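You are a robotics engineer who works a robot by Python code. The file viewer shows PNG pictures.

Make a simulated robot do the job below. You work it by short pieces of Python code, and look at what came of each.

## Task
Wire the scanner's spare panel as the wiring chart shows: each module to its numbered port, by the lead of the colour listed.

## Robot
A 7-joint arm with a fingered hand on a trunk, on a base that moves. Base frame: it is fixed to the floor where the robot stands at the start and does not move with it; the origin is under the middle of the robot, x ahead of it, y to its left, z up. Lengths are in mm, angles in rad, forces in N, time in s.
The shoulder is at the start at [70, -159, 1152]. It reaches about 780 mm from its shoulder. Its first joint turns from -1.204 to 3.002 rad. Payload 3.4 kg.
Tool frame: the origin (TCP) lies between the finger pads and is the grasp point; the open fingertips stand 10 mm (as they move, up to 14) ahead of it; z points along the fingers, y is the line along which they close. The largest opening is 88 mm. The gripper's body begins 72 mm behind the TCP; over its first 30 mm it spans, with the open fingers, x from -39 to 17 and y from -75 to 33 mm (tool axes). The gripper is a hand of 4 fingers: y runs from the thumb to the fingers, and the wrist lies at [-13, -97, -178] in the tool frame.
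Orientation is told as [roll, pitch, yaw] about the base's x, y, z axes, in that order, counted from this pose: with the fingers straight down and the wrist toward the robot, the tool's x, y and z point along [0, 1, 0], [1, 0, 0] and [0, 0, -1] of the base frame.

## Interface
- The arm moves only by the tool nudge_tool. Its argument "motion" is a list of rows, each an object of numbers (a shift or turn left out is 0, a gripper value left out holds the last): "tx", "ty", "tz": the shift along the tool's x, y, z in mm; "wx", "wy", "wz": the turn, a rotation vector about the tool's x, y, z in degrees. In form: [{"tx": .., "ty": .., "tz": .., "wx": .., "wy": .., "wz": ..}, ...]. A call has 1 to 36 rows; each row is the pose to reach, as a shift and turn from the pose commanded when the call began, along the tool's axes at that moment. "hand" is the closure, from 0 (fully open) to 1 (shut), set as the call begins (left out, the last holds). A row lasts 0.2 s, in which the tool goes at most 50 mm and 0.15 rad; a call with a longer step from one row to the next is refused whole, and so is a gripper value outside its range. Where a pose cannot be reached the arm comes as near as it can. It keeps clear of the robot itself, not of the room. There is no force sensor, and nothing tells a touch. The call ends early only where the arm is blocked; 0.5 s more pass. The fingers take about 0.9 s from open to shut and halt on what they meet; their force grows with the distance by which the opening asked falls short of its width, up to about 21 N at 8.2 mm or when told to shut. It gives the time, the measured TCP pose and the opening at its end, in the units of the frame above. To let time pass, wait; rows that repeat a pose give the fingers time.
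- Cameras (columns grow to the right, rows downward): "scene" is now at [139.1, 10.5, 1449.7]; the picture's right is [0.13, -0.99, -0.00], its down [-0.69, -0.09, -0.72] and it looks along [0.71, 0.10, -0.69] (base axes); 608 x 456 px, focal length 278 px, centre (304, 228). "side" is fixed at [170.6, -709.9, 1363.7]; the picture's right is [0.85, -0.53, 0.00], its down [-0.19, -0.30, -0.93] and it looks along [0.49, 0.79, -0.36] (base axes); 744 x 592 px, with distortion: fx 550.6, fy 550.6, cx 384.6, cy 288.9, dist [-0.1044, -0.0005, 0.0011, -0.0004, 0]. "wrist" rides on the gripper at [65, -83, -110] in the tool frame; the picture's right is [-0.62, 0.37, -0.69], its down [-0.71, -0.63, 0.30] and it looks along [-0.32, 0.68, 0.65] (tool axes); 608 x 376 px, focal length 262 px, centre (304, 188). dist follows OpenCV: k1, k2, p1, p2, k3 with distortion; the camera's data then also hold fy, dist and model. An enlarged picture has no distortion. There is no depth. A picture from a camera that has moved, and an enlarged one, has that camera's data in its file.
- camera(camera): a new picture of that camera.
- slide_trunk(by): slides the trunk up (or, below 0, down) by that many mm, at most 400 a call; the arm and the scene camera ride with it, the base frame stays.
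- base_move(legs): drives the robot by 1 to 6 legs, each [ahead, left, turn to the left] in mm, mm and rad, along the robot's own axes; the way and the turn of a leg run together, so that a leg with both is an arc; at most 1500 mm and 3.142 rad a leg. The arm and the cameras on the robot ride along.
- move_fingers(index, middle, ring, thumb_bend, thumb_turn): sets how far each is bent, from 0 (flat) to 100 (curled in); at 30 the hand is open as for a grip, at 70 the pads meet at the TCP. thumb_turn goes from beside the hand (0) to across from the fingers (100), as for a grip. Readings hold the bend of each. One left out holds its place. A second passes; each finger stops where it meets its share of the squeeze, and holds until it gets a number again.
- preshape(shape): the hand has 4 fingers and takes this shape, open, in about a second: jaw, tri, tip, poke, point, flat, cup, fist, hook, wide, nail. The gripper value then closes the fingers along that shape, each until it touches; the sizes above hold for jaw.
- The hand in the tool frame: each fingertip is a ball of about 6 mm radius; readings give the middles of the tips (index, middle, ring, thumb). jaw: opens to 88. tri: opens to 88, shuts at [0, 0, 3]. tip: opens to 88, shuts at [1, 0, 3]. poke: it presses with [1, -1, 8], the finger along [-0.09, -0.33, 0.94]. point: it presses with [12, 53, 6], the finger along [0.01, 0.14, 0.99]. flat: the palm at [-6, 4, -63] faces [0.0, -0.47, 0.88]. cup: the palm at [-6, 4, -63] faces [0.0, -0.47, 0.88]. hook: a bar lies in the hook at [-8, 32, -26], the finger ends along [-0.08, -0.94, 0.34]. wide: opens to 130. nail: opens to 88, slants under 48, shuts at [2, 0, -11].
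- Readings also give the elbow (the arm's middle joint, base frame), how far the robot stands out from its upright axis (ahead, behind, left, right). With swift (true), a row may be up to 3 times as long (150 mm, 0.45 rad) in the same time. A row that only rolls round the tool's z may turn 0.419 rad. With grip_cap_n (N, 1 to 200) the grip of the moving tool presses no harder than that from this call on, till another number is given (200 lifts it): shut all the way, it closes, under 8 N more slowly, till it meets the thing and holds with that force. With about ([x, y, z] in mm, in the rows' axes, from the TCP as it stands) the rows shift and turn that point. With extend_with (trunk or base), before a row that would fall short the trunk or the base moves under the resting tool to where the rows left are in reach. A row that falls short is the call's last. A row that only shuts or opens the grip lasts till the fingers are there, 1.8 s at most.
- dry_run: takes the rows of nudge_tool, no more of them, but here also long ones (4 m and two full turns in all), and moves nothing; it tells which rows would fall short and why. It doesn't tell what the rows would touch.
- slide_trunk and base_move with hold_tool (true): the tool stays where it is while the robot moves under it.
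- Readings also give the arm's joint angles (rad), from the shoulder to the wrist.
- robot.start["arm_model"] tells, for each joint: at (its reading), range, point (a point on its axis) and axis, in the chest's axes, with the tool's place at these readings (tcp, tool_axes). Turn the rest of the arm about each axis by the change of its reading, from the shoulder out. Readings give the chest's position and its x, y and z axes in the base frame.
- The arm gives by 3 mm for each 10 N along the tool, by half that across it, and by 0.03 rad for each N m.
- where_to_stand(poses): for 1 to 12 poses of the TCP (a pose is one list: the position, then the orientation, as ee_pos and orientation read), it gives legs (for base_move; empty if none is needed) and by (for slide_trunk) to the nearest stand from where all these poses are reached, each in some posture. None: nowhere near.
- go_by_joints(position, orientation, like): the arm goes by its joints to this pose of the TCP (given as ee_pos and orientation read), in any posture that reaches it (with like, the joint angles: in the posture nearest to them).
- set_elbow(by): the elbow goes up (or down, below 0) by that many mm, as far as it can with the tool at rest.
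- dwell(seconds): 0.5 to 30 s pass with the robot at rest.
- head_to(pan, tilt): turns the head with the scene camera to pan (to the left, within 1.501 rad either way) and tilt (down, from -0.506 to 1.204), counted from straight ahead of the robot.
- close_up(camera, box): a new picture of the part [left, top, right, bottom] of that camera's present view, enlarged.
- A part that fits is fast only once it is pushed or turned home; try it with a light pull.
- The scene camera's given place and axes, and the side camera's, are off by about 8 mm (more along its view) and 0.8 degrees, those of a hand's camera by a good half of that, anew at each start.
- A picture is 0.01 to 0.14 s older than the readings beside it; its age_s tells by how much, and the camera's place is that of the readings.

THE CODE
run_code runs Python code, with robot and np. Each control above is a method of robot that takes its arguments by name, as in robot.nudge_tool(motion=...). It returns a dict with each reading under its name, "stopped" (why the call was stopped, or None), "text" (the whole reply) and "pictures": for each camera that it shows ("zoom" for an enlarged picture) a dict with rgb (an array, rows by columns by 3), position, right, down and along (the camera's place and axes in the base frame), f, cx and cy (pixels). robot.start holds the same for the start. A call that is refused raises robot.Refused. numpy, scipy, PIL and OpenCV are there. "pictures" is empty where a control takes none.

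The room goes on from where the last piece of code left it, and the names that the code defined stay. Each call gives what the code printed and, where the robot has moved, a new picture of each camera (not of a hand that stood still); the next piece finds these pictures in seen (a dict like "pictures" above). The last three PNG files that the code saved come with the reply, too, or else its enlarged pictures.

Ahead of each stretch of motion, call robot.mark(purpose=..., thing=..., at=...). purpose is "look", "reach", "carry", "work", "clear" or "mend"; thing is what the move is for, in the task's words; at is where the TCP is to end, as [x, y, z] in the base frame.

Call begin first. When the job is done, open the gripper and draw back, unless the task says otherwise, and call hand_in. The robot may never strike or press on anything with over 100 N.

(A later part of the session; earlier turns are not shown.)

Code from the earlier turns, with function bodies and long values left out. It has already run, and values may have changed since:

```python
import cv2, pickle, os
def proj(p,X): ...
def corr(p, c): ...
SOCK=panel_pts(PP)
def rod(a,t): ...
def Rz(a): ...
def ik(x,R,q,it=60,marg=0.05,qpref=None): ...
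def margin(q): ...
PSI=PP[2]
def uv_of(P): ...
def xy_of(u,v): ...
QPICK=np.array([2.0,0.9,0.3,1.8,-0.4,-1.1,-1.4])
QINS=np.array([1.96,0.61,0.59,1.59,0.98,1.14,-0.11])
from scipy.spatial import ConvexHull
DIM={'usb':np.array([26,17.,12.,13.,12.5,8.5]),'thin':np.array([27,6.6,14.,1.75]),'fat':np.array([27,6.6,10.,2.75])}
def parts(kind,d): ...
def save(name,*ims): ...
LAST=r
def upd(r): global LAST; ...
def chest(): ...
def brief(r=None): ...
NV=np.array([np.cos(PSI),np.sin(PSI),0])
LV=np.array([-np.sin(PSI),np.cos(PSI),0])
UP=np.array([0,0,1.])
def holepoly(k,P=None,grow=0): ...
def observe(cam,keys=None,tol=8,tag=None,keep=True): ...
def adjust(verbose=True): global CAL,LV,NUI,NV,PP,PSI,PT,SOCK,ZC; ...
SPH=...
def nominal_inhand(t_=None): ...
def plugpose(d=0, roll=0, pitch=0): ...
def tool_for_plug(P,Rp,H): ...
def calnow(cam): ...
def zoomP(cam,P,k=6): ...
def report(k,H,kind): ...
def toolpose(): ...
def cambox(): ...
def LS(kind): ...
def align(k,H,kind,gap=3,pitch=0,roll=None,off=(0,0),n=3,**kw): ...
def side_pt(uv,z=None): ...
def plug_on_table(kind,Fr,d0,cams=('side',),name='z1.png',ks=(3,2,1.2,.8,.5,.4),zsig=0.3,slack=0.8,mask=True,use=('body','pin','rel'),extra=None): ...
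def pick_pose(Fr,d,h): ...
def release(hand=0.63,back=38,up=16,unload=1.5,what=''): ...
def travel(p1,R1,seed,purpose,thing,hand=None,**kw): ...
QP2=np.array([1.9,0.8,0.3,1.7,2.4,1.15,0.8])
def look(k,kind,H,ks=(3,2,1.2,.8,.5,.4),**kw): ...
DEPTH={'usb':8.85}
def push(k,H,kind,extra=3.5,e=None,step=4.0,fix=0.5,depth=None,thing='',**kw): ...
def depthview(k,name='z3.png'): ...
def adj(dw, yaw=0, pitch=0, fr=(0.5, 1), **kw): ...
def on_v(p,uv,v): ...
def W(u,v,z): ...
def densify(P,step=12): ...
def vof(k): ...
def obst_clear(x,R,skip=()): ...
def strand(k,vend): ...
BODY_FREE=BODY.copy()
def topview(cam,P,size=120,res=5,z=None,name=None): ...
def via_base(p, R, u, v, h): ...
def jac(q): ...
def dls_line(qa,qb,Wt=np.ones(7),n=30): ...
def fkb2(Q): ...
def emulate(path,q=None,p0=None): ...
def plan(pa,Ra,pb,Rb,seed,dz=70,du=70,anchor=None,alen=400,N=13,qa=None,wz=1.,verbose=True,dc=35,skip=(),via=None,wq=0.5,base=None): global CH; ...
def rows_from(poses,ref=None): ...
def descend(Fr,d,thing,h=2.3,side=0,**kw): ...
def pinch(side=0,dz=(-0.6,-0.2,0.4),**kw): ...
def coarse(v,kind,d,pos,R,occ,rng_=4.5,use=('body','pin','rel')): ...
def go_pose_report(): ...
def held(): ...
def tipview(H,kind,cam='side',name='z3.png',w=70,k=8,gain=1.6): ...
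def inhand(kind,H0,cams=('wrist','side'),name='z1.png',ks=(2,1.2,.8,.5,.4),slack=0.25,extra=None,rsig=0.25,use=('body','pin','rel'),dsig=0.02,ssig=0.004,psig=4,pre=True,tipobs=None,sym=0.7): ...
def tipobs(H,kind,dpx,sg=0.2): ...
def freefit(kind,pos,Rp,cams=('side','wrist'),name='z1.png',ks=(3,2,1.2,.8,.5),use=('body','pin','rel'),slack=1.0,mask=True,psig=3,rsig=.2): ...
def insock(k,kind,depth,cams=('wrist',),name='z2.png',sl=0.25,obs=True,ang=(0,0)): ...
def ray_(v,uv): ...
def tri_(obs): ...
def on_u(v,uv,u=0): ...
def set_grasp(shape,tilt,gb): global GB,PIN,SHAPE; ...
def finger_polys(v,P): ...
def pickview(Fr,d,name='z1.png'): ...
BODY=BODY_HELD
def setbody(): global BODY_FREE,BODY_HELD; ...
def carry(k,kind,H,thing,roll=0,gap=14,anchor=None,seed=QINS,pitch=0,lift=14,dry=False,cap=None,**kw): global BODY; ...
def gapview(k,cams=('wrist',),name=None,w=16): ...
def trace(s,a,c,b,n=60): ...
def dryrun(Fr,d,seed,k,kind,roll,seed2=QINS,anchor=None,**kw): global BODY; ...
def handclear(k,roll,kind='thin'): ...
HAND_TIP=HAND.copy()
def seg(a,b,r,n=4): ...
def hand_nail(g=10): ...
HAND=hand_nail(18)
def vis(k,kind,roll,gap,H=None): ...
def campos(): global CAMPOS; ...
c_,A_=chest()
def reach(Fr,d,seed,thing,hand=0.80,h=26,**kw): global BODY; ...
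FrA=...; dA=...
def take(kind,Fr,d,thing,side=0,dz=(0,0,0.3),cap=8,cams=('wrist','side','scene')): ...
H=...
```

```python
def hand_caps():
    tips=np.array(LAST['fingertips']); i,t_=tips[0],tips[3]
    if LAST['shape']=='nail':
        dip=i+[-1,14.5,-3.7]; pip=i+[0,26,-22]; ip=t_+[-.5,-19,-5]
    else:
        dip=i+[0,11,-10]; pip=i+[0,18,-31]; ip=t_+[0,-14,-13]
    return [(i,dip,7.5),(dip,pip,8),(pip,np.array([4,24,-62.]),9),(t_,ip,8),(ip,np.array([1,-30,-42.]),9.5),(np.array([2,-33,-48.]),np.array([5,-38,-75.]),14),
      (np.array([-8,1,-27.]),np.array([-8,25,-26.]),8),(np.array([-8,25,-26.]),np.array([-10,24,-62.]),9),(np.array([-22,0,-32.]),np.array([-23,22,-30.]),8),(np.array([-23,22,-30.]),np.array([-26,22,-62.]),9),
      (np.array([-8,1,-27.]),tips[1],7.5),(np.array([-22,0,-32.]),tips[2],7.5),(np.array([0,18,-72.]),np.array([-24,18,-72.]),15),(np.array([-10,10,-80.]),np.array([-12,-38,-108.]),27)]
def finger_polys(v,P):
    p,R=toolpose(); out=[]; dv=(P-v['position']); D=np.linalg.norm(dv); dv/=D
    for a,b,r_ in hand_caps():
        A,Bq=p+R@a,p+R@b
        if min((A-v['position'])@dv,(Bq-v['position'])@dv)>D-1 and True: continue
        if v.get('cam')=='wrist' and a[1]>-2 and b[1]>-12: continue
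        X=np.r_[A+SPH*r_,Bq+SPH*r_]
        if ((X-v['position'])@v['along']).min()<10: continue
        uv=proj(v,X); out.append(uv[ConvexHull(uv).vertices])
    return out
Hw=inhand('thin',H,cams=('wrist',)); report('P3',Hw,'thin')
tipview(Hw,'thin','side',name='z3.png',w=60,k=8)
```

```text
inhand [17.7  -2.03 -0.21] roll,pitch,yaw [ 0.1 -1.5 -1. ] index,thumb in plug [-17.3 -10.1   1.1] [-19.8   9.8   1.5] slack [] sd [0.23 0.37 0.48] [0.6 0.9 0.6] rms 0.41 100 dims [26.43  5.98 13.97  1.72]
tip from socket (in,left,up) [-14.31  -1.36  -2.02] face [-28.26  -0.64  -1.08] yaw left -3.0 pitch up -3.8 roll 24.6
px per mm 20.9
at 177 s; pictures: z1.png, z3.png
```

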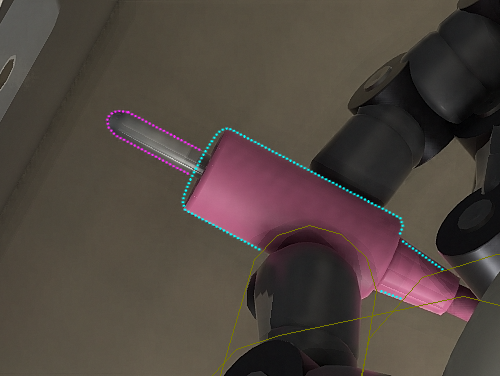

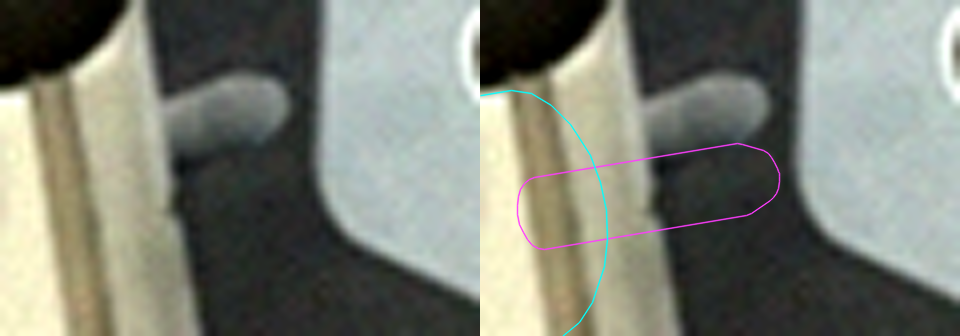

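```python
tob=tipobs(Hw,'thin',(-9,-76),sg=0.1)
H=inhand('thin',Hw,cams=('wrist',),tipobs=tob,pre=False,dsig=0.25,ssig=0.02,ks=(2,1.2,.8,.5,.4)); report('P3',H,'thin')
d_=inhand.dims.copy()
H2=inhand('thin',H,cams=('wrist','side'),pre=False,dsig=0.25,ssig=0.02,ks=(.8,.5,.4),slack=0.1,name='z2.png'); report('P3',H2,'thin')
tipview(H2,'thin','side',name='z3.png',w=60,k=8)
```

```text
inhand [18.24 -3.21 -2.01] roll,pitch,yaw [ 0.  -7.2  2.6] index,thumb in plug [-17.5 -10.2   1. ] [-18.7   9.9   1.5] slack [] sd [0.07 0.17 0.26] [0.6 1.  0.7] rms 0.57 103 dims [25.88  5.95 13.97  1.23]
tip from socket (in,left,up) [-14.65  -0.77   1.77] face [-28.63  -0.3    1.08] yaw left -2.0 pitch up 2.8 roll 24.6
inhand [18.37 -3.37 -2.29] roll,pitch,yaw [ 0.1 -7.1  2.4] index,thumb in plug [-17.4 -10.5   0.6] [-18.7   9.6   1.2] slack [-0.  0.] sd [0.15 0.25 0.35] [0.6 1.  0.7] rms 0.55 113 dims [25.8   5.94 13.79  1.32]
tip from socket (in,left,up) [-14.67  -0.82   2.09] face [-28.64  -0.28   1.43] yaw left -2.2 pitch up 2.7 roll 24.6
px per mm 21.0
at 177 s; pictures: z1.png, z2.png, z3.png
```

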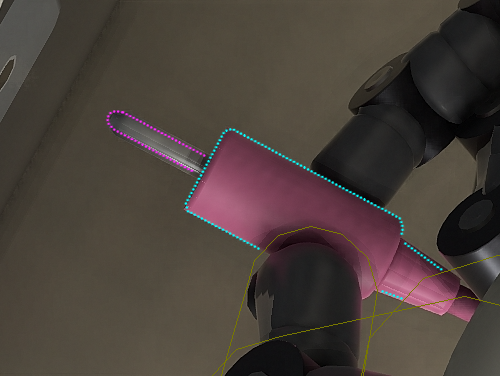

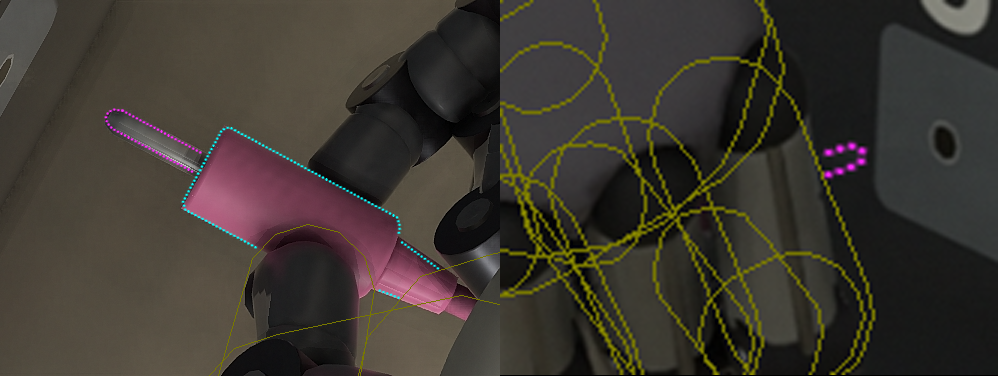

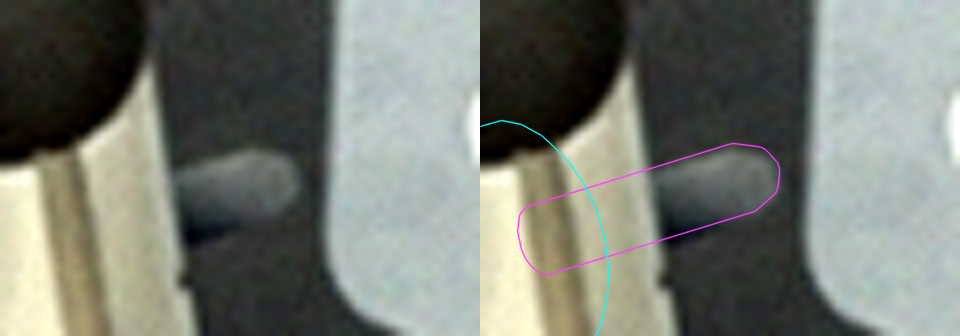

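```python
DIM['thin']=np.array([25.95,5.9,13.8,1.72])
Hw=inhand('thin',H,cams=('wrist',),pre=False,ks=(1.2,.8,.5,.4)); report('P3',Hw,'thin')
H=inhand('thin',H,cams=('wrist',),tipobs=tob,pre=False,ks=(1.2,.8,.5,.4)); report('P3',H,'thin')
robot.mark(purpose='carry',thing='pink lead, plug to port 3',at=(toolpose()[0]+NV*12).tolist())
align('P3',H,'thin',gap=2.5,n=3)
g=observe('wrist',tol=5); adjust(False); report('P3',H,'thin')
def tipcheck(k,H,kind,name='z3.png',cams=('wrist','side')):
    p,R=toolpose(); pos=p+R@H[0]; Rp=R@H[1]; tip=pos+Rp[:,0]*LS(kind); ims=[]; tipcheck.v={}
    for c_ in cams:
        v=zoomP(c_,tip,6); uv=proj(v,tip); ppm=v['f']/((tip-v['position'])@v['along']); kk=20/ppm; w,h=int(round(440/kk)),int(round(330/kk))
        l,t_=int(uv[0]-w*.5),int(uv[1]-h*.5); sub=v['rgb'][t_:t_+h,l:l+w].astype(np.float32); lo,hi=np.percentile(sub,[1,99.5])
        im=cv2.resize(np.clip(((sub-lo)/(hi-lo)).clip(0,1)**.8*255,0,255).astype(np.uint8),None,fx=kk,fy=kk,interpolation=cv2.INTER_CUBIC); im2=im.copy()
        for part in ('pin','body'):
            q=proj(v,pos+parts(kind,DIM[kind])[part]@Rp.T); q=q[ConvexHull(q).vertices]; cv2.polylines(im2,[((q-[l,t_])*kk*8).astype(np.int32)],True,(255,60,255) if part=='pin' else (0,255,255),1,cv2.LINE_AA,3)
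        q=proj(v,holepoly(k,grow=0.0)); cv2.polylines(im2,[((q-[l,t_])*kk*8).astype(np.int32)],True,(255,255,0),1,cv2.LINE_AA,3)
        ims.append(np.r_[im,im2]); tipcheck.v[c_]=(v,kk)
    save(name,*ims)
def tob2(H,kind,sg=0.15,**d):
    p,R=toolpose(); return [(tipcheck.v[c_][0],proj(tipcheck.v[c_][0],p+R@(H[0]+H[1][:,0]*LS(kind)))+np.array(dp)/tipcheck.v[c_][1],sg) for c_,dp in d.items()]
tipcheck('P3',H,'thin')
```

```text
inhand [18.51 -3.72 -2.57] roll,pitch,yaw [-0.1 -8.   3.6] index,thumb in plug [-17.7 -10.4   0.6] [-18.5   9.7   1.2] slack [] sd [0.24 0.37 0.48] [0.6 0.7 0.5] rms 0.44 101 dims [25.91  5.9  13.78  1.72]
tip from socket (in,left,up) [-14.89  -0.43   2.82] face [-28.65  -0.09   1.86] yaw left -1.4 pitch up 4.0 roll 24.4
inhand [18.6  -3.7  -2.48] roll,pitch,yaw [ 0.1 -4.4  0.9] index,thumb in plug [-17.3 -11.2  -0.5] [-19.1   8.8   0. ] slack [] sd [0.15 0.17 0.2 ] [0.6 1.  0.7] rms 0.43 98 dims [25.92  5.89 13.79  1.72]
tip from socket (in,left,up) [-14.74  -0.68   1.71] face [-28.52  -0.11   1.82] yaw left -2.4 pitch up -0.4 roll 24.7
t 178.2 pos [870.2, 207.0, 887.8] ori [0.508, 0.426, -1.523] gap 6.7 q [2.012, -0.166, 0.414, 1.264, 2.068, 0.876, 0.028] elbow [625.8, 48.6, 1245.2] chest [284.3, 46.6, 1152.6] tips [3.5, 7.8, -10.5] [1.9, -12.2, -12.0]  ["joints allow a turn about the tool's z of: [4.014, -0.524]"]
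   err [0.15 1.73 0.49] [-0.12  0.09  0.19]
wrist178.2 saw ['P2', 'P4']
tip from socket (in,left,up) [-3.03  0.09  0.04] face [-16.83   0.07   0.09] yaw left 0.1 pitch up -0.2 roll 24.6
at 178 s; pictures: scene, wrist, side, z1.png, z3.png
```

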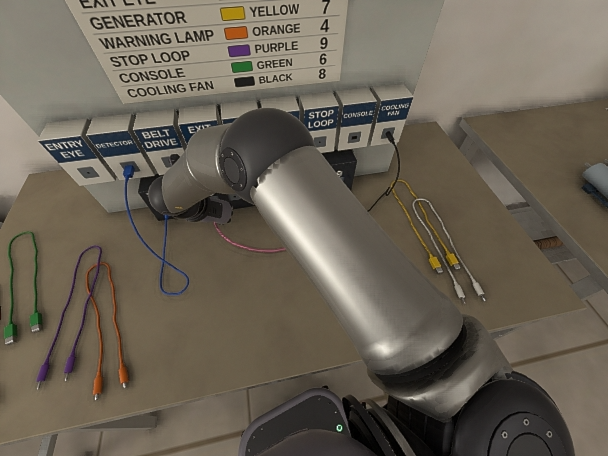

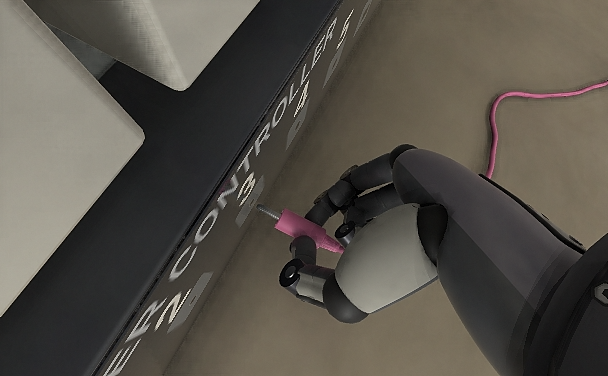

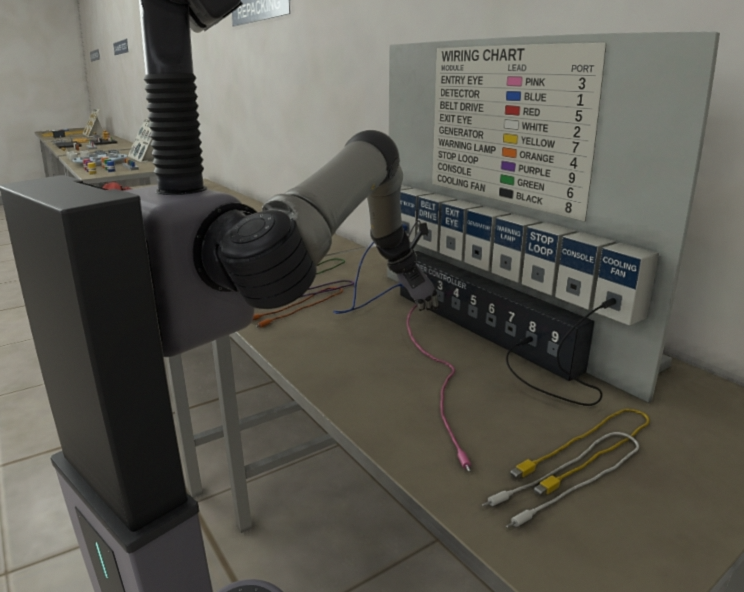

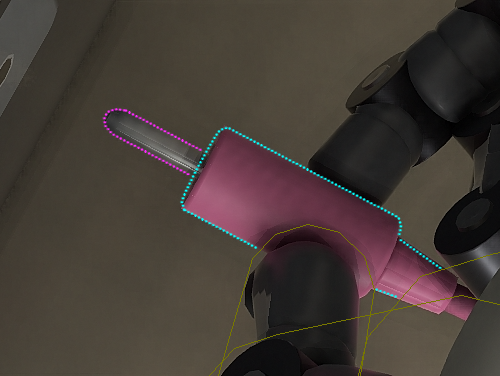

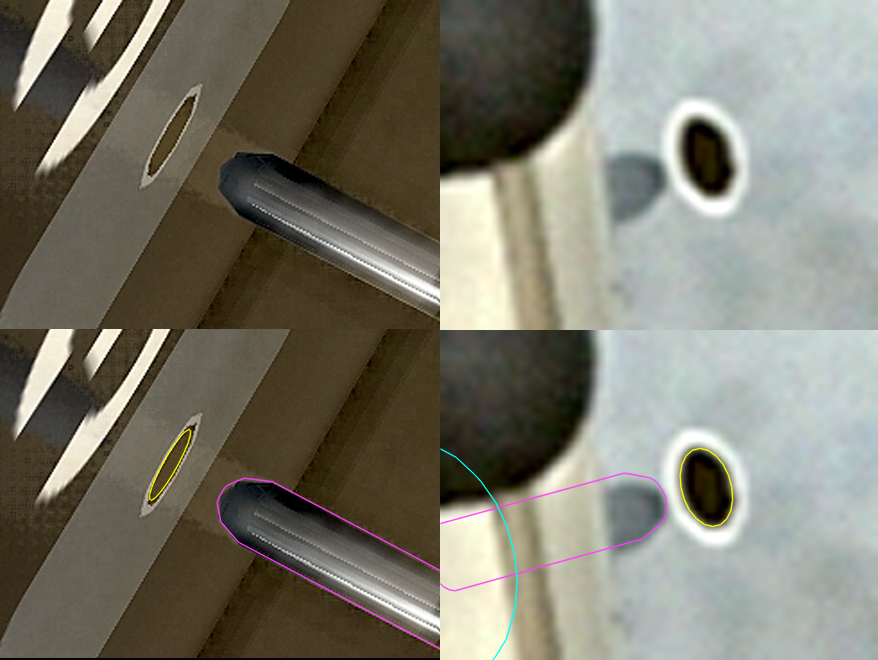

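```python
DIM['thin']=np.array([26.1,5.92,13.85,1.72]); DEPTH['thin']=13.85
cb=cambox(); print([tuple(np.r_[uv_of(x),x[2]].round()) for x in cb])
p,R=toolpose(); cpos=corr(robot.camera(camera='wrist')['pictures']['wrist'],calnow('wrist'))['position']; print(uv_of(cpos),cpos[2])
s=zoomP('side',cpos,6); im=np.clip(s['rgb']*1.5,0,255).astype(np.uint8)
for x in cb: cv2.circle(im,tuple(proj(s,x).astype(int)),2,(0,255,255),-1)
cv2.circle(im,tuple(proj(s,cpos).astype(int)),3,(255,0,0),-1)
c=zoomP('scene',cpos,6); im2=np.clip(c['rgb']*1.5,0,255).astype(np.uint8)
for x in cb: cv2.circle(im2,tuple(proj(c,x).astype(int)),2,(0,255,255),-1)
save('z1.png',im,im2)
```

```text
[(np.float64(-7.0), np.float64(129.0), np.float64(1044.0)), (np.float64(-8.0), np.float64(136.0), np.float64(1065.0)), (np.float64(-20.0), np.float64(151.0), np.float64(1037.0)), (np.float64(-20.0), np.float64(158.0), np.float64(1058.0)), (np.float64(-30.0), np.float64(117.0), np.float64(1048.0)), (np.float64(-31.0), np.float64(124.0), np.float64(1069.0)), (np.float64(-43.0), np.float64(139.0), np.float64(1040.0)), (np.float64(-43.0), np.float64(146.0), np.float64(1061.0))]
[-24.932 132.869] 1038.559542654548
at 178 s; pictures: z1.png
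```

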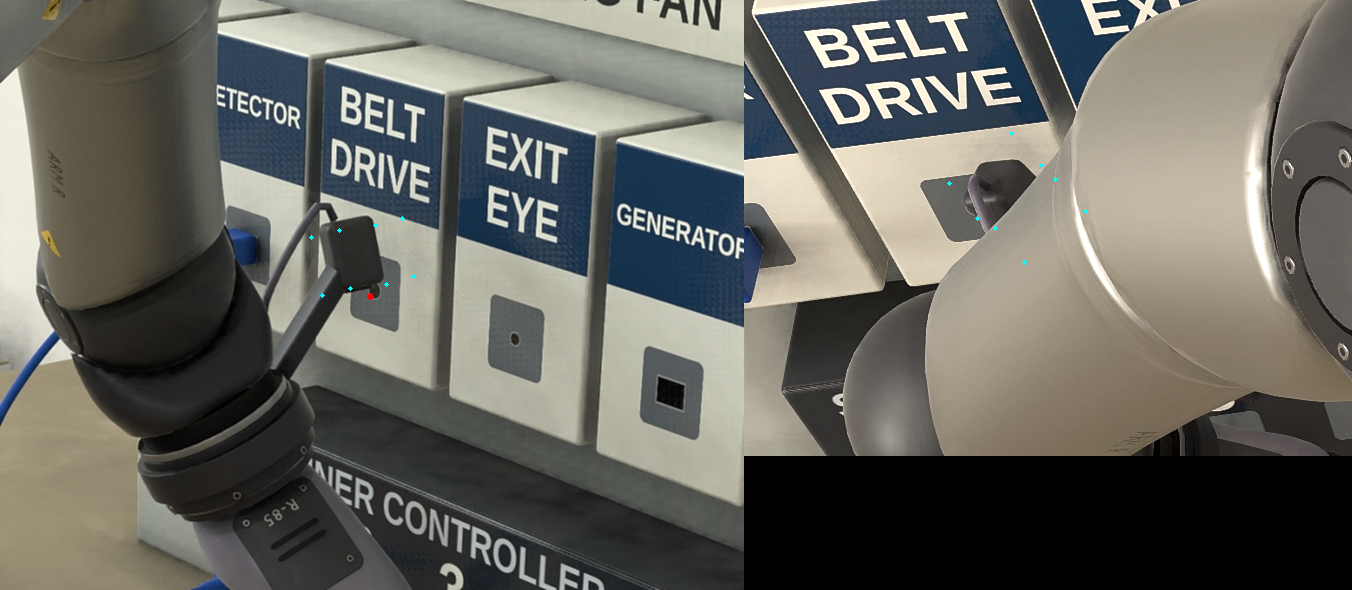

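```python
def push2(k,H,kind,e=None,extra=7,t0=0,t1=0,step=3.5,thing='',fix=0.6,**kw):
    p0,R0=toolpose(); B=plugpose(); L=LS(kind); th=H[0]+L*H[1][:,0]; tip=p0+R0@th; depth=DEPTH[kind]
    e=B.T@(tip-SOCK[k]) if e is None else np.array(e,float); org=tip-B@e      # socket mouth, as seen from the tip
    tp=np.array(LAST['fingertips']); arm=(th-(tp[0]+tp[3])/2)@H[1][:,0]; Q=th-arm*H[1][:,0]; dv=B.T@R0@H[1][:,0]
    Ry=rod(UP,-dv[1]*fix); xs=[min(e[0]+1.0,-1.2),-0.4] if np.linalg.norm(e[1:])>0.35 or t0 else [-0.6]
    n=int(np.ceil((depth+extra-xs[-1])/step)); xs+=list(xs[-1]+(depth+extra-xs[-1])*np.arange(1,n+1)/n); path=[]
    for x in xs:
        f=np.clip((x-1.5)/(depth*.7-1.5),0,1); Ra=rod(LV,-np.radians(t0))@Ry@R0; R=rod(LV,-np.radians((t1-t0)*f))@Ra
        d1=Ra@H[1][:,0]; dd=d1+(NV-d1)*f; path.append((org+NV*x-dd*arm-R@Q,R))
    robot.mark(purpose='work',thing=thing,at=path[-1][0].tolist())
    r=upd(robot.nudge_tool(motion=rows_from(path,(p0,R0)),**kw)); brief(); p,R=toolpose(); push2.lag=B.T@(path[-1][0]-p); print('   lag (in,left,up)',push2.lag.round(2),'camera u',max(uv_of(x)[0] for x in cambox()).round(1))
push2('P3',H,'thin',e=[-3.1,0.05,-0.45],extra=6.5,t0=1.5,t1=6,thing='pink lead, plug into port 3',grip_cap_n=16)
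gapview('P3',cams=('wrist','side'),name='z1.png',w=24)
```

```text
t 180.3 pos [887.0, 208.5, 888.7] ori [0.62, 0.429, -1.477] gap 6.3 q [1.986, -0.192, 0.375, 1.237, 1.97, 0.833, 0.133] elbow [624.9, 52.5, 1239.6] chest [279.9, 45.4, 1152.6] tips [3.5, 7.8, -10.5] [-0.4, -9.4, -12.9]  ["joints allow a turn about the tool's z of: [6.109, -0.524]"]
   lag (in,left,up) [7.6  0.5  0.88] camera u -7.2
at 180 s; pictures: scene, wrist, side, z1.png
```

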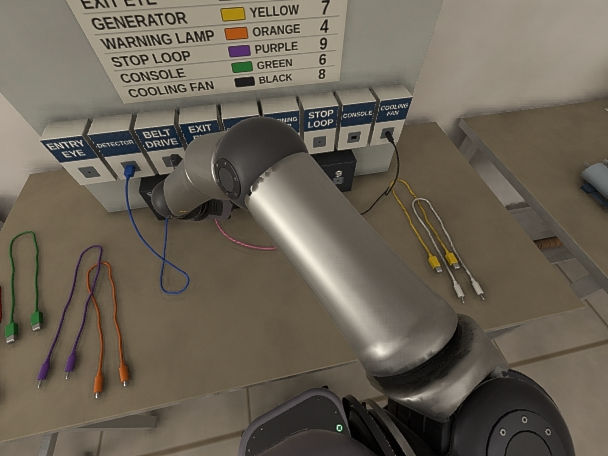

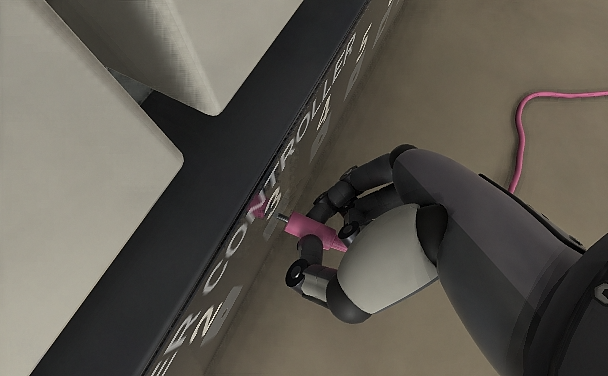

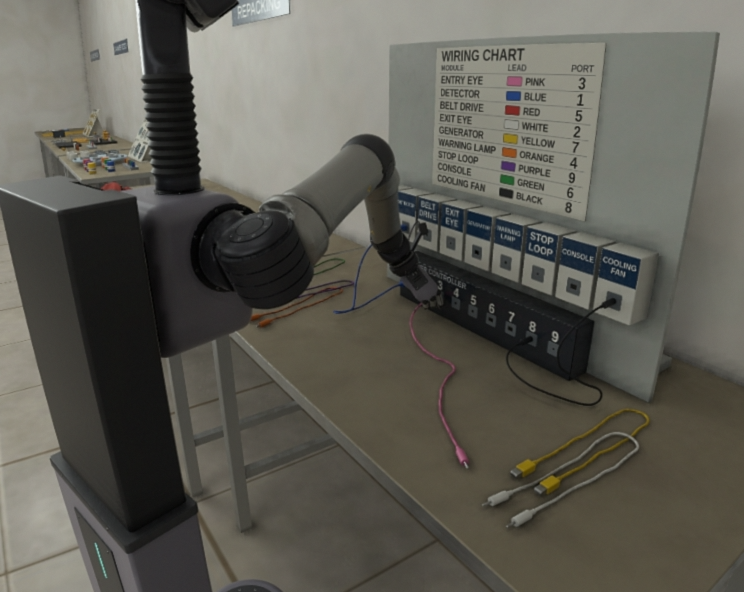

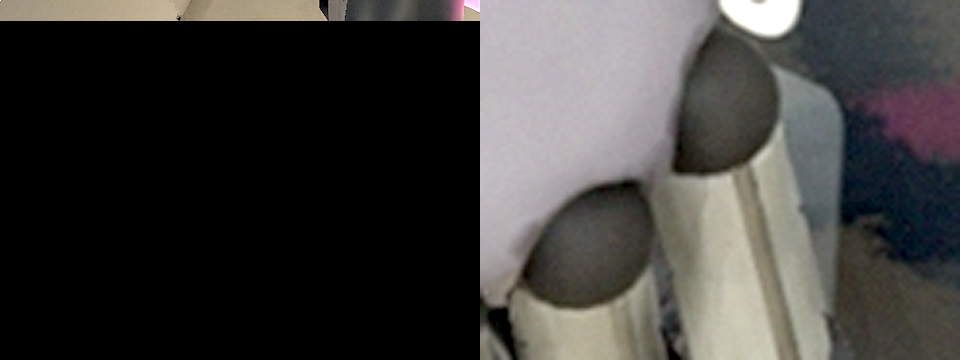

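```python
Hs=insock('P3','thin',7.5,obs=True,sl=0.4,name='z1.png')
w=zoomP('wrist',SOCK['P3']-NV*10,6); save('z2.png',np.clip(w['rgb']*1.6,0,255).astype(np.uint8))
```

```text
wrist180.3 saw []
insock P3 depth 7.71 gap 6.14 pitch up,yaw left [5.5 3.6] slack [ 0.39 -0.86] rms 0.51 53 index,thumb in plug [-12.7  -9.2  -3.5] [-16.    6.7   3.8]
at 180 s; pictures: z1.png, z2.png
```

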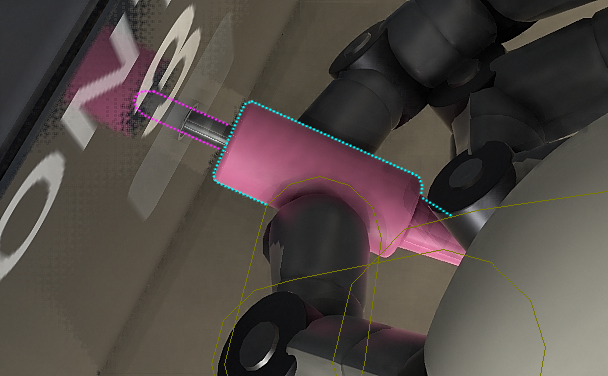

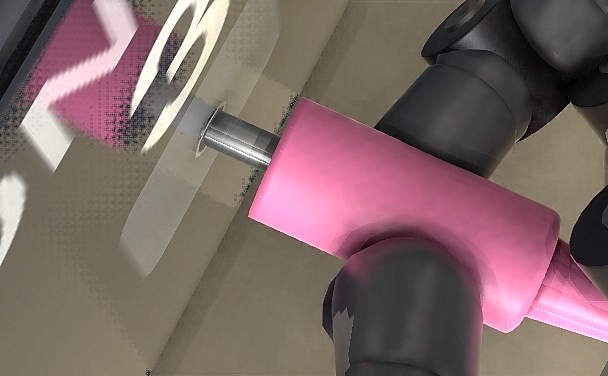

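```python
def axisview(k,name='z1.png',cams=('wrist',),zoom=5):
    ims=[]
    for c_ in cams:
        v=zoomP(c_,SOCK[k]-NV*14,zoom if c_=='wrist' else 6); im=np.clip(v['rgb']*1.5,0,255).astype(np.uint8)
        q=proj(v,np.array([SOCK[k]+NV*s_ for s_ in (25,-55)])); cv2.line(im,tuple((q[0]*8).astype(int)),tuple((q[1]*8).astype(int)),(0,255,0),1,cv2.LINE_AA,3)
        cv2.polylines(im,[((proj(v,holepoly(k,grow=0.6))-.5)*8).astype(np.int32)],True,(255,255,0),1,cv2.LINE_AA,3); ims.append(im)
    save(name,*ims)
axisview('P3',cams=('wrist','side'))
p,R=toolpose(); tp=np.array(LAST['fingertips']); B=plugpose()
print([(B.T@(p+R@t_-SOCK['P3'])).round(1) for t_ in (tp[0],tp[3],(tp[0]+tp[3])/2)])
```

```text
[array([-17.7, -10.5,  -5.4]), array([-22.8,   5.2,   1.4]), array([-20.3,  -2.6,  -2. ])]
at 180 s; pictures: z1.png
```

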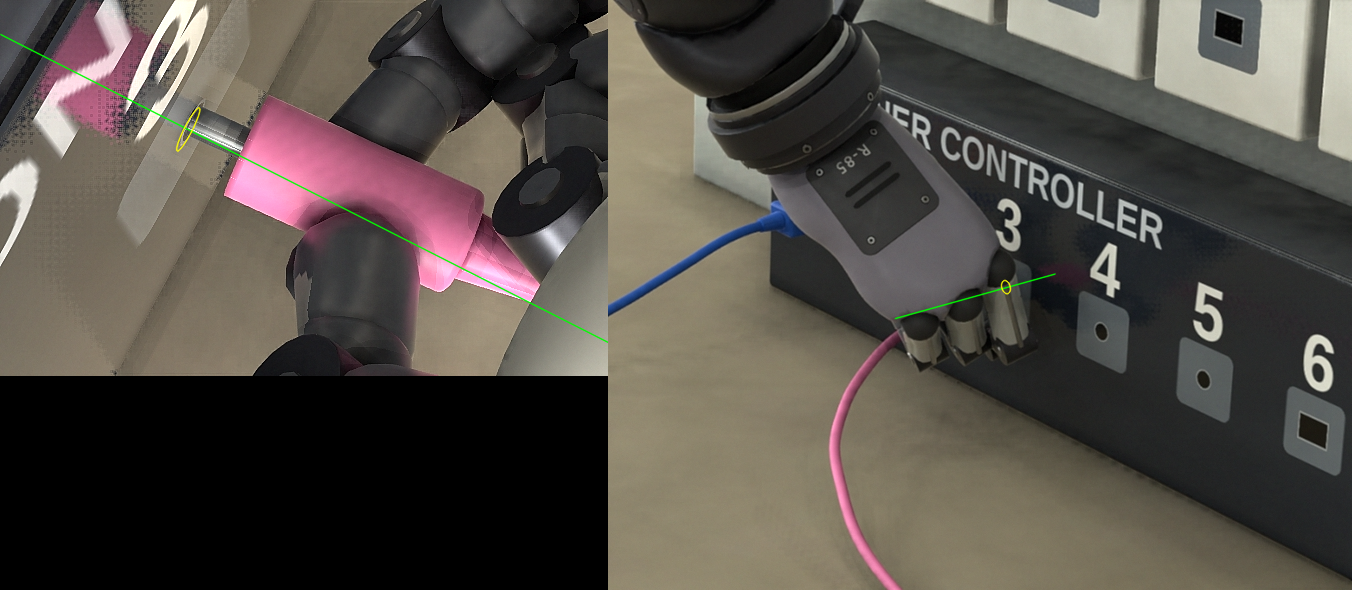

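```python
robot.mark(purpose='work',thing='pink lead, plug into port 3',at=(toolpose()[0]+NV*7).tolist())
p0,R0=toolpose(); B=plugpose(); rows=[]
for dw in ([0.5,1.0,1.6],[2.5,1.4,2.2],[5,1.2,2.0]):
    s_=R0.T@B@np.array(dw,float); rows.append(dict(tx=float(s_[0]),ty=float(s_[1]),tz=float(s_[2])))
upd(robot.nudge_tool(motion=rows,grip_cap_n=200)); brief(); print('went',(B.T@(toolpose()[0]-p0)).round(2))
axisview('P3',name='z1.png')
Hs=insock('P3','thin',13,obs=True,sl=0.5)
```

```text
t 181.4 pos [889.7, 209.4, 888.9] ori [0.617, 0.428, -1.479] gap 6.1 q [1.976, -0.188, 0.38, 1.211, 1.977, 0.845, 0.112] elbow [625.9, 53.7, 1238.5] chest [279.4, 45.2, 1152.6] tips [3.5, 7.8, -10.5] [-0.9, -8.9, -14.3]  ["joints allow a turn about the tool's z of: [6.109, -0.524]"]
went [2.74 0.47 1.16]
wrist181.4 saw []
insock P3 depth 13.10 gap 0.75 pitch up,yaw left [1.2 2.6] slack [ 0.56 -1.23] rms 0.50 62 index,thumb in plug [-14.8  -9.2  -3.9] [-20.1   5.8   3.7]
at 181 s; pictures: scene, wrist, side, z1.png, z2.png
```

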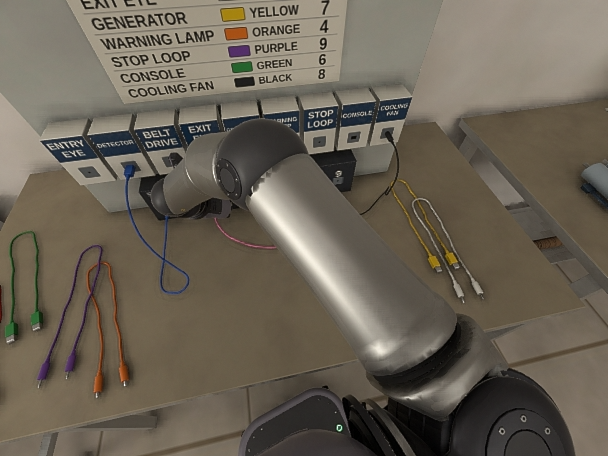

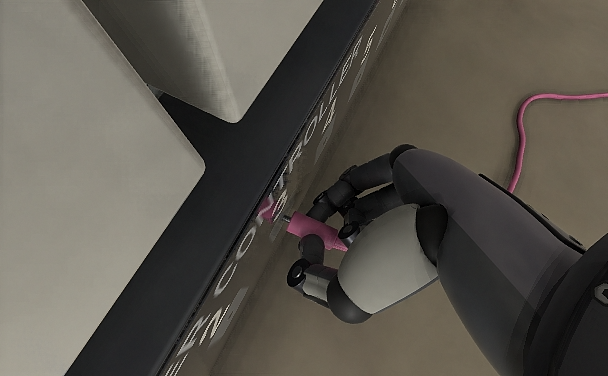

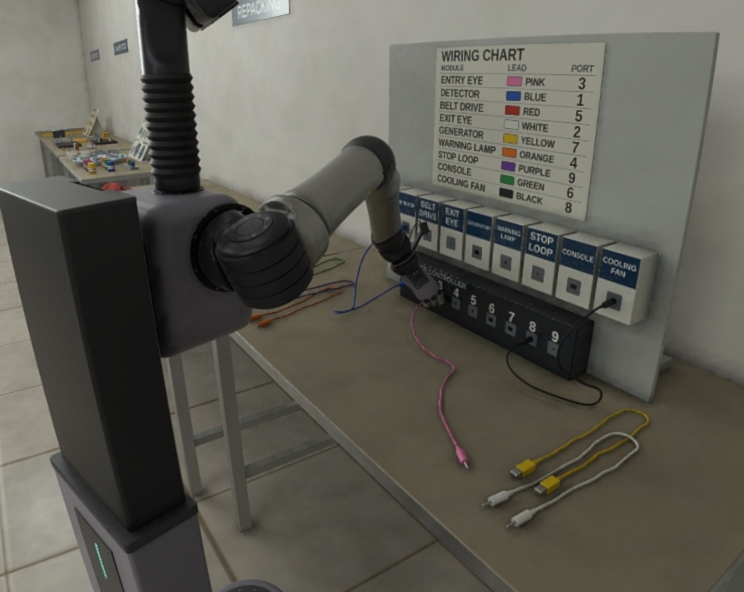

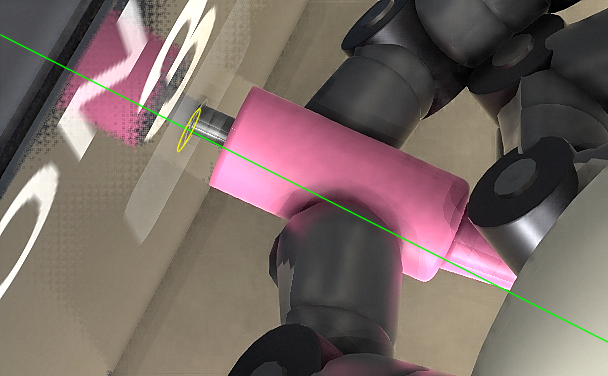

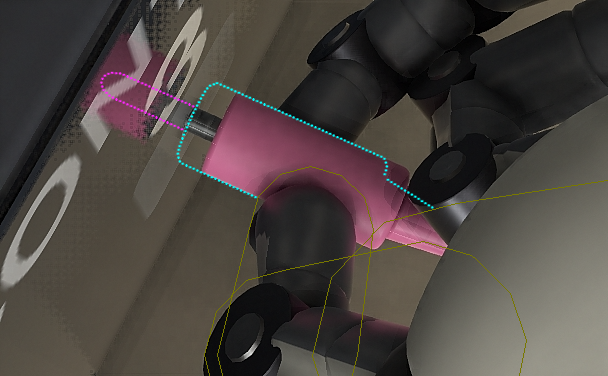

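```python
def insock2(k,kind,cams=('wrist',),depths=None,name='z2.png',sl=0.6):
    best=None
    import io,contextlib
    for d0 in depths or (DEPTH[kind],DEPTH[kind]-4.3,DEPTH[kind]-7):
        f=io.StringIO()
        with contextlib.redirect_stdout(f): Hs=insock(k,kind,d0,cams=cams,obs=False,sl=sl,name='tmp.png')
        print('  from',round(d0,1),f.getvalue().strip())
Hs=insock('P3','thin',9.6,obs=False,sl=0.6,name='z1.png')
robot.mark(purpose='work',thing='pink lead, plug into port 3',at=(toolpose()[0]+NV*4).tolist())
def rows_w(dws,**kw):
    p0,R0=toolpose(); B=plugpose(); rows=[]
    for dw in dws:
        s_=R0.T@B@np.array(dw,float); rows.append(dict(tx=float(s_[0]),ty=float(s_[1]),tz=float(s_[2])))
    upd(robot.nudge_tool(motion=rows,**kw)); brief(); w=B.T@(toolpose()[0]-p0); push2.lag=push2.lag+np.array(dws[-1])-w; print('went',w.round(2),'lag',push2.lag.round(1),'camera u',max(uv_of(x)[0] for x in cambox()).round(1))
push2.lag=np.array([9.9,1.2,1.7])
rows_w([[0.3,1.8,0.2],[2.5,2.3,0.3]])
axisview('P3',name='z2.png')
```

```text
insock P3 depth 9.61 gap 4.24 pitch up,yaw left [4.5 3.5] slack [ 0.53 -1.18] rms 0.41 57 index,thumb in plug [-11.6  -8.9  -2.9] [-16.3   6.2   5. ]
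t 182.1 pos [894.6, 209.5, 889.6] ori [0.62, 0.43, -1.479] gap 6.2 q [1.965, -0.188, 0.382, 1.189, 1.979, 0.853, 0.098] elbow [625.0, 53.7, 1232.3] chest [279.3, 44.5, 1152.7] tips [3.5, 7.8, -10.5] [-0.9, -8.9, -14.3]  ["joints allow a turn about the tool's z of: [6.109, -0.524]"]
went [3.43 1.33 1.24] lag [9.  2.2 0.8] camera u -0.5
at 182 s; pictures: scene, wrist, side, z1.png, z2.png
```

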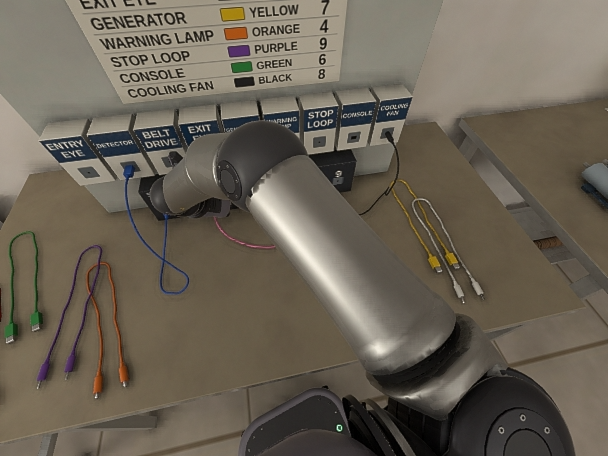

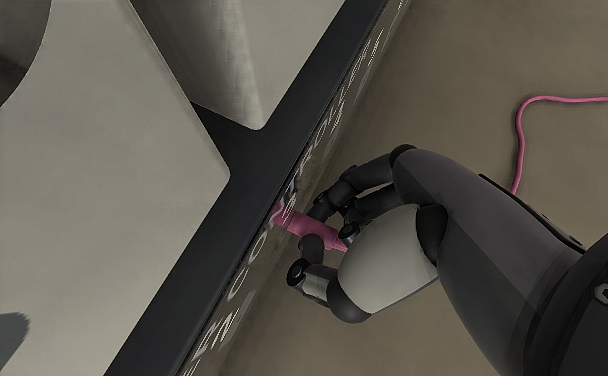

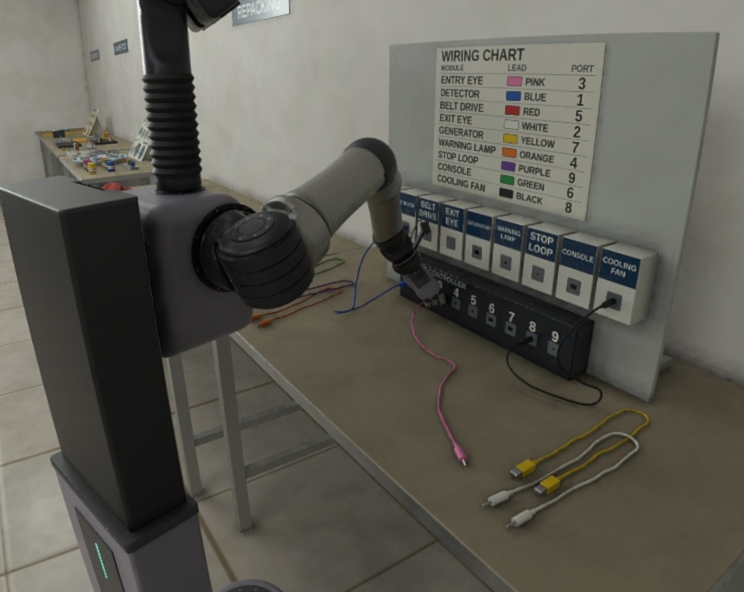

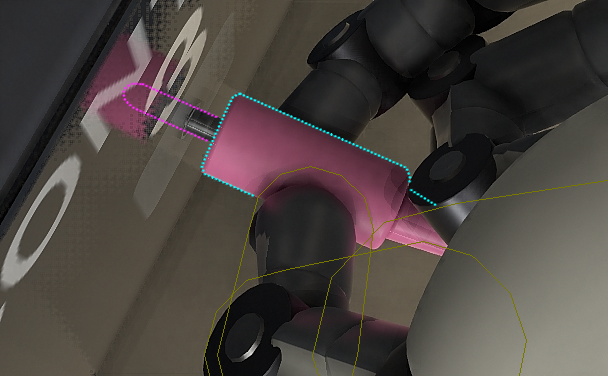

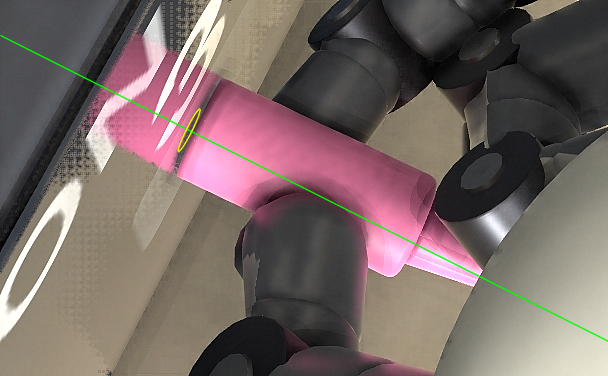

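```python
def pull(k,thing,by=3.0):
    lag=push2.lag.copy(); dw=-lag*np.array([1,.7,.7])-[by,0,0]
    robot.mark(purpose='work',thing=thing,at=(toolpose()[0]-NV*2).tolist())
    rows_w([dw*.45,dw*.8,dw]); axisview(k,name='z2.png')
pull('P3','pink lead, light pull at port 3',by=2.6)
FrB=side_pt((466,466)); print(FrB,uv_of(FrB))
topview('side',W(-200,-150,ZC),size=400,res=1.8,name='z3.png')
```

```text
t 183.0 pos [892.3, 208.8, 889.0] ori [0.623, 0.429, -1.476] gap 5.6 q [1.988, -0.19, 0.38, 1.23, 1.967, 0.84, 0.129] elbow [624.3, 54.5, 1240.4] chest [283.6, 46.8, 1151.9] tips [3.5, 7.8, -10.5] [0.9, -9.7, -13.5]  ["joints allow a turn about the tool's z of: [6.109, -0.524]"]
went [-0.49 -0.49 -1.53] lag [-2.1  1.1  1.8] camera u -1.5
[ 606.734 -247.089  855.579] [-322.568 -325.434]
at 183 s; pictures: scene, wrist, side, z2.png, z3.png
```

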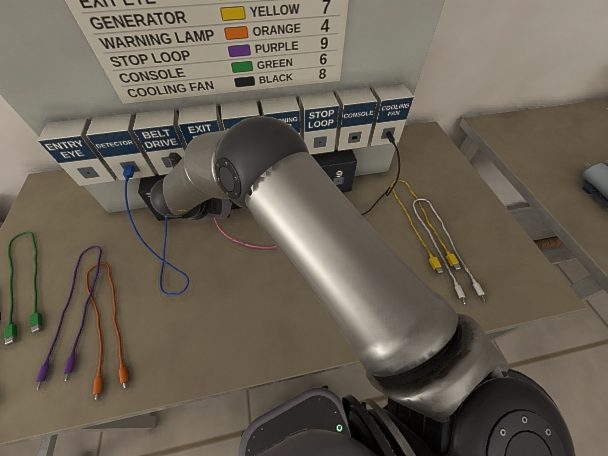

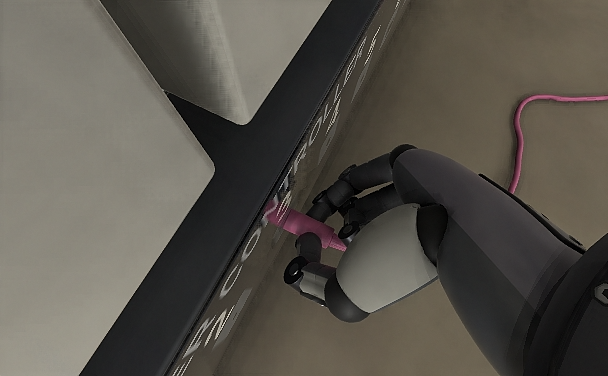

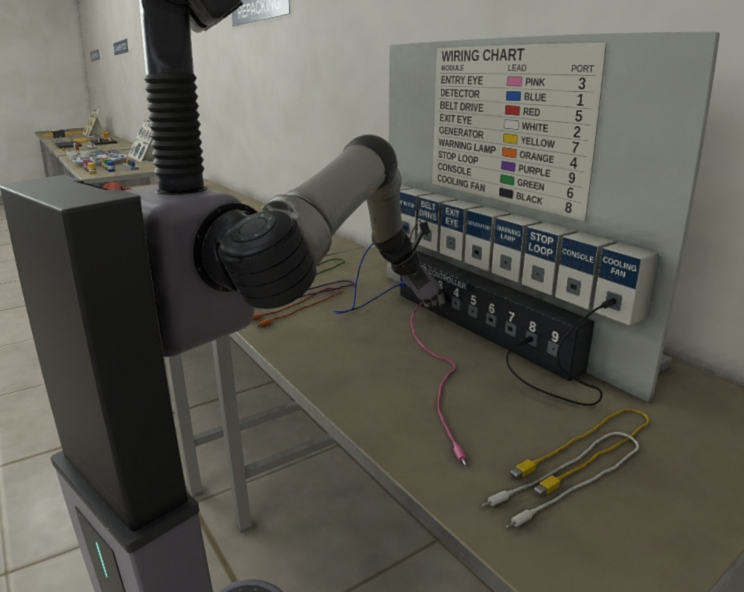

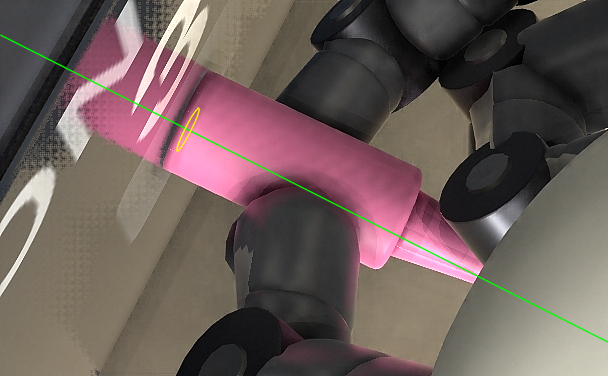

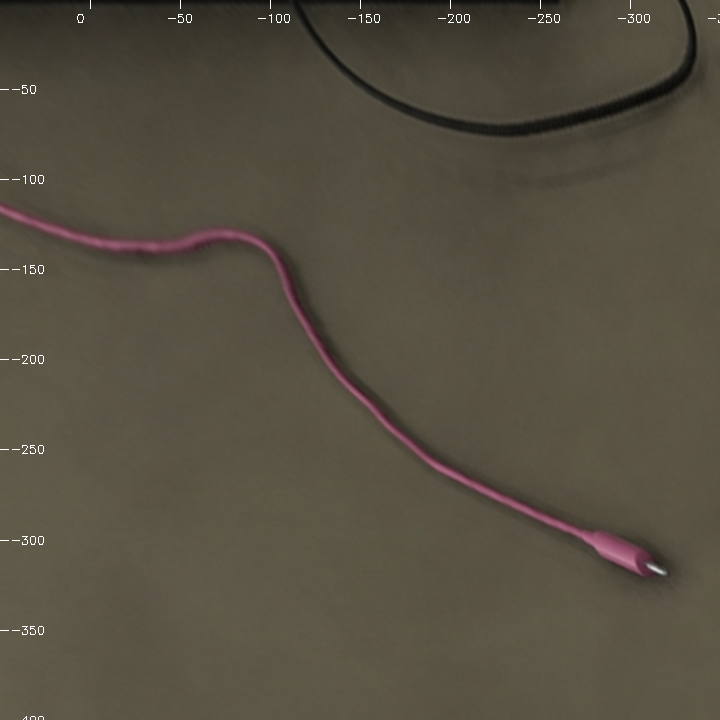

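```python
release(hand=0.72,back=42,up=20,unload=1.8,what='pink lead, plug in port 3')
FrB,dB=plug_on_table('thin',W(-313,-308,ZC),PSI+np.radians(-117),cams=('side',))
set_grasp('nail',32,19); setbody()
def basepose(u,v,h,z=1152): return np.r_[xy_of(u,v),z],Rz(PSI+h)
def reachq(p,R,b,seed):
    c_,A_=b; q,e=ik(A_.T@(p-c_),A_.T@R,np.array(seed,float),qpref=1); return (margin(q) if e<2e-3 else -1),q
def ins_pose(k,kind,roll,gap=None):
    Rp=plugpose(0,np.radians(roll)); return tool_for_plug(SOCK[k]+NV*8 if gap is None else SOCK[k]-NV*gap-Rp[:,0]*LS(kind),Rp,nominal_inhand())
print(QP2,QINS)
for h in (0.0,0.25,0.5):
    for v in (50,100,150,200,250):
        b=basepose(-625,v,h); print(h,v,'pick %.2f'%reachq(*pick_pose(FrB,dB,2),b,QP2)[0],'ins',['%.2f/%.2f'%(lambda a:(a[0],a[1][3]))(reachq(*ins_pose('M0','thin',r_),b,QINS)) for r_ in (0,25,50)])
```

```text
t 184.6 pos [848.7, 198.3, 907.6] ori [0.623, 0.429, -1.475] gap 25.3 q [2.155, -0.199, 0.398, 1.499, 1.932, 0.794, 0.283] elbow [605.2, 51.8, 1282.3] chest [282.2, 46.0, 1153.2] tips [0.6, 19.1, -9.7] [1.9, -19.9, -11.9]  ["joints allow a turn about the tool's z of: [6.109, -0.349]"]
   err [-2.07  1.74  1.28] [-0.   -0.03  0.16]
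plug [ 612.45 -233.35  855.6 ] uv [-316. -312.] deg -110.9 scale 0.009 slack [] sd [0.26 0.29 0.3  0.  ] rms 0.68 83
[1.9  0.8  0.3  1.7  2.4  1.15 0.8 ] [ 1.96  0.61  0.59  1.59  0.98  1.14 -0.11]
0.0 50 pick 0.47 ins ['-1.00/0.67', '-1.00/0.64', '-1.00/0.67']
0.0 100 pick 0.47 ins ['-1.00/0.68', '-1.00/0.64', '0.10/0.69']
0.0 150 pick 0.46 ins ['-1.00/0.65', '-1.00/0.63', '0.33/1.00']
0.0 200 pick 0.43 ins ['-1.00/0.62', '0.22/0.88', '0.51/1.20']
0.0 250 pick 0.40 ins ['0.11/0.79', '0.40/1.12', '0.67/1.35']
0.25 50 pick 0.58 ins ['-1.00/0.48', '-1.00/0.41', '0.33/0.83']
0.25 100 pick 0.58 ins ['-1.00/0.44', '0.19/0.62', '0.54/1.12']
0.25 150 pick 0.59 ins ['0.05/0.39', '0.41/1.00', '0.72/1.32']
0.25 200 pick 0.56 ins ['0.28/0.92', '0.58/1.24', '0.88/1.48']
0.25 250 pick 0.47 ins ['0.42/1.18', '0.67/1.41', '0.92/1.60']
0.5 50 pick 0.40 ins ['-1.00/0.48', '0.40/0.73', '0.75/1.20']
0.5 100 pick 0.40 ins ['0.26/0.56', '0.57/1.08', '0.86/1.41']
0.5 150 pick 0.41 ins ['0.38/1.00', '0.62/1.32', '0.87/1.57']
0.5 200 pick 0.43 ins ['0.47/1.26', '0.64/1.50', '0.81/1.70']
0.5 250 pick 0.45 ins ['0.53/1.46', '0.64/1.65', '0.72/1.80']
at 185 s; pictures: scene, wrist, side, z1.png
```

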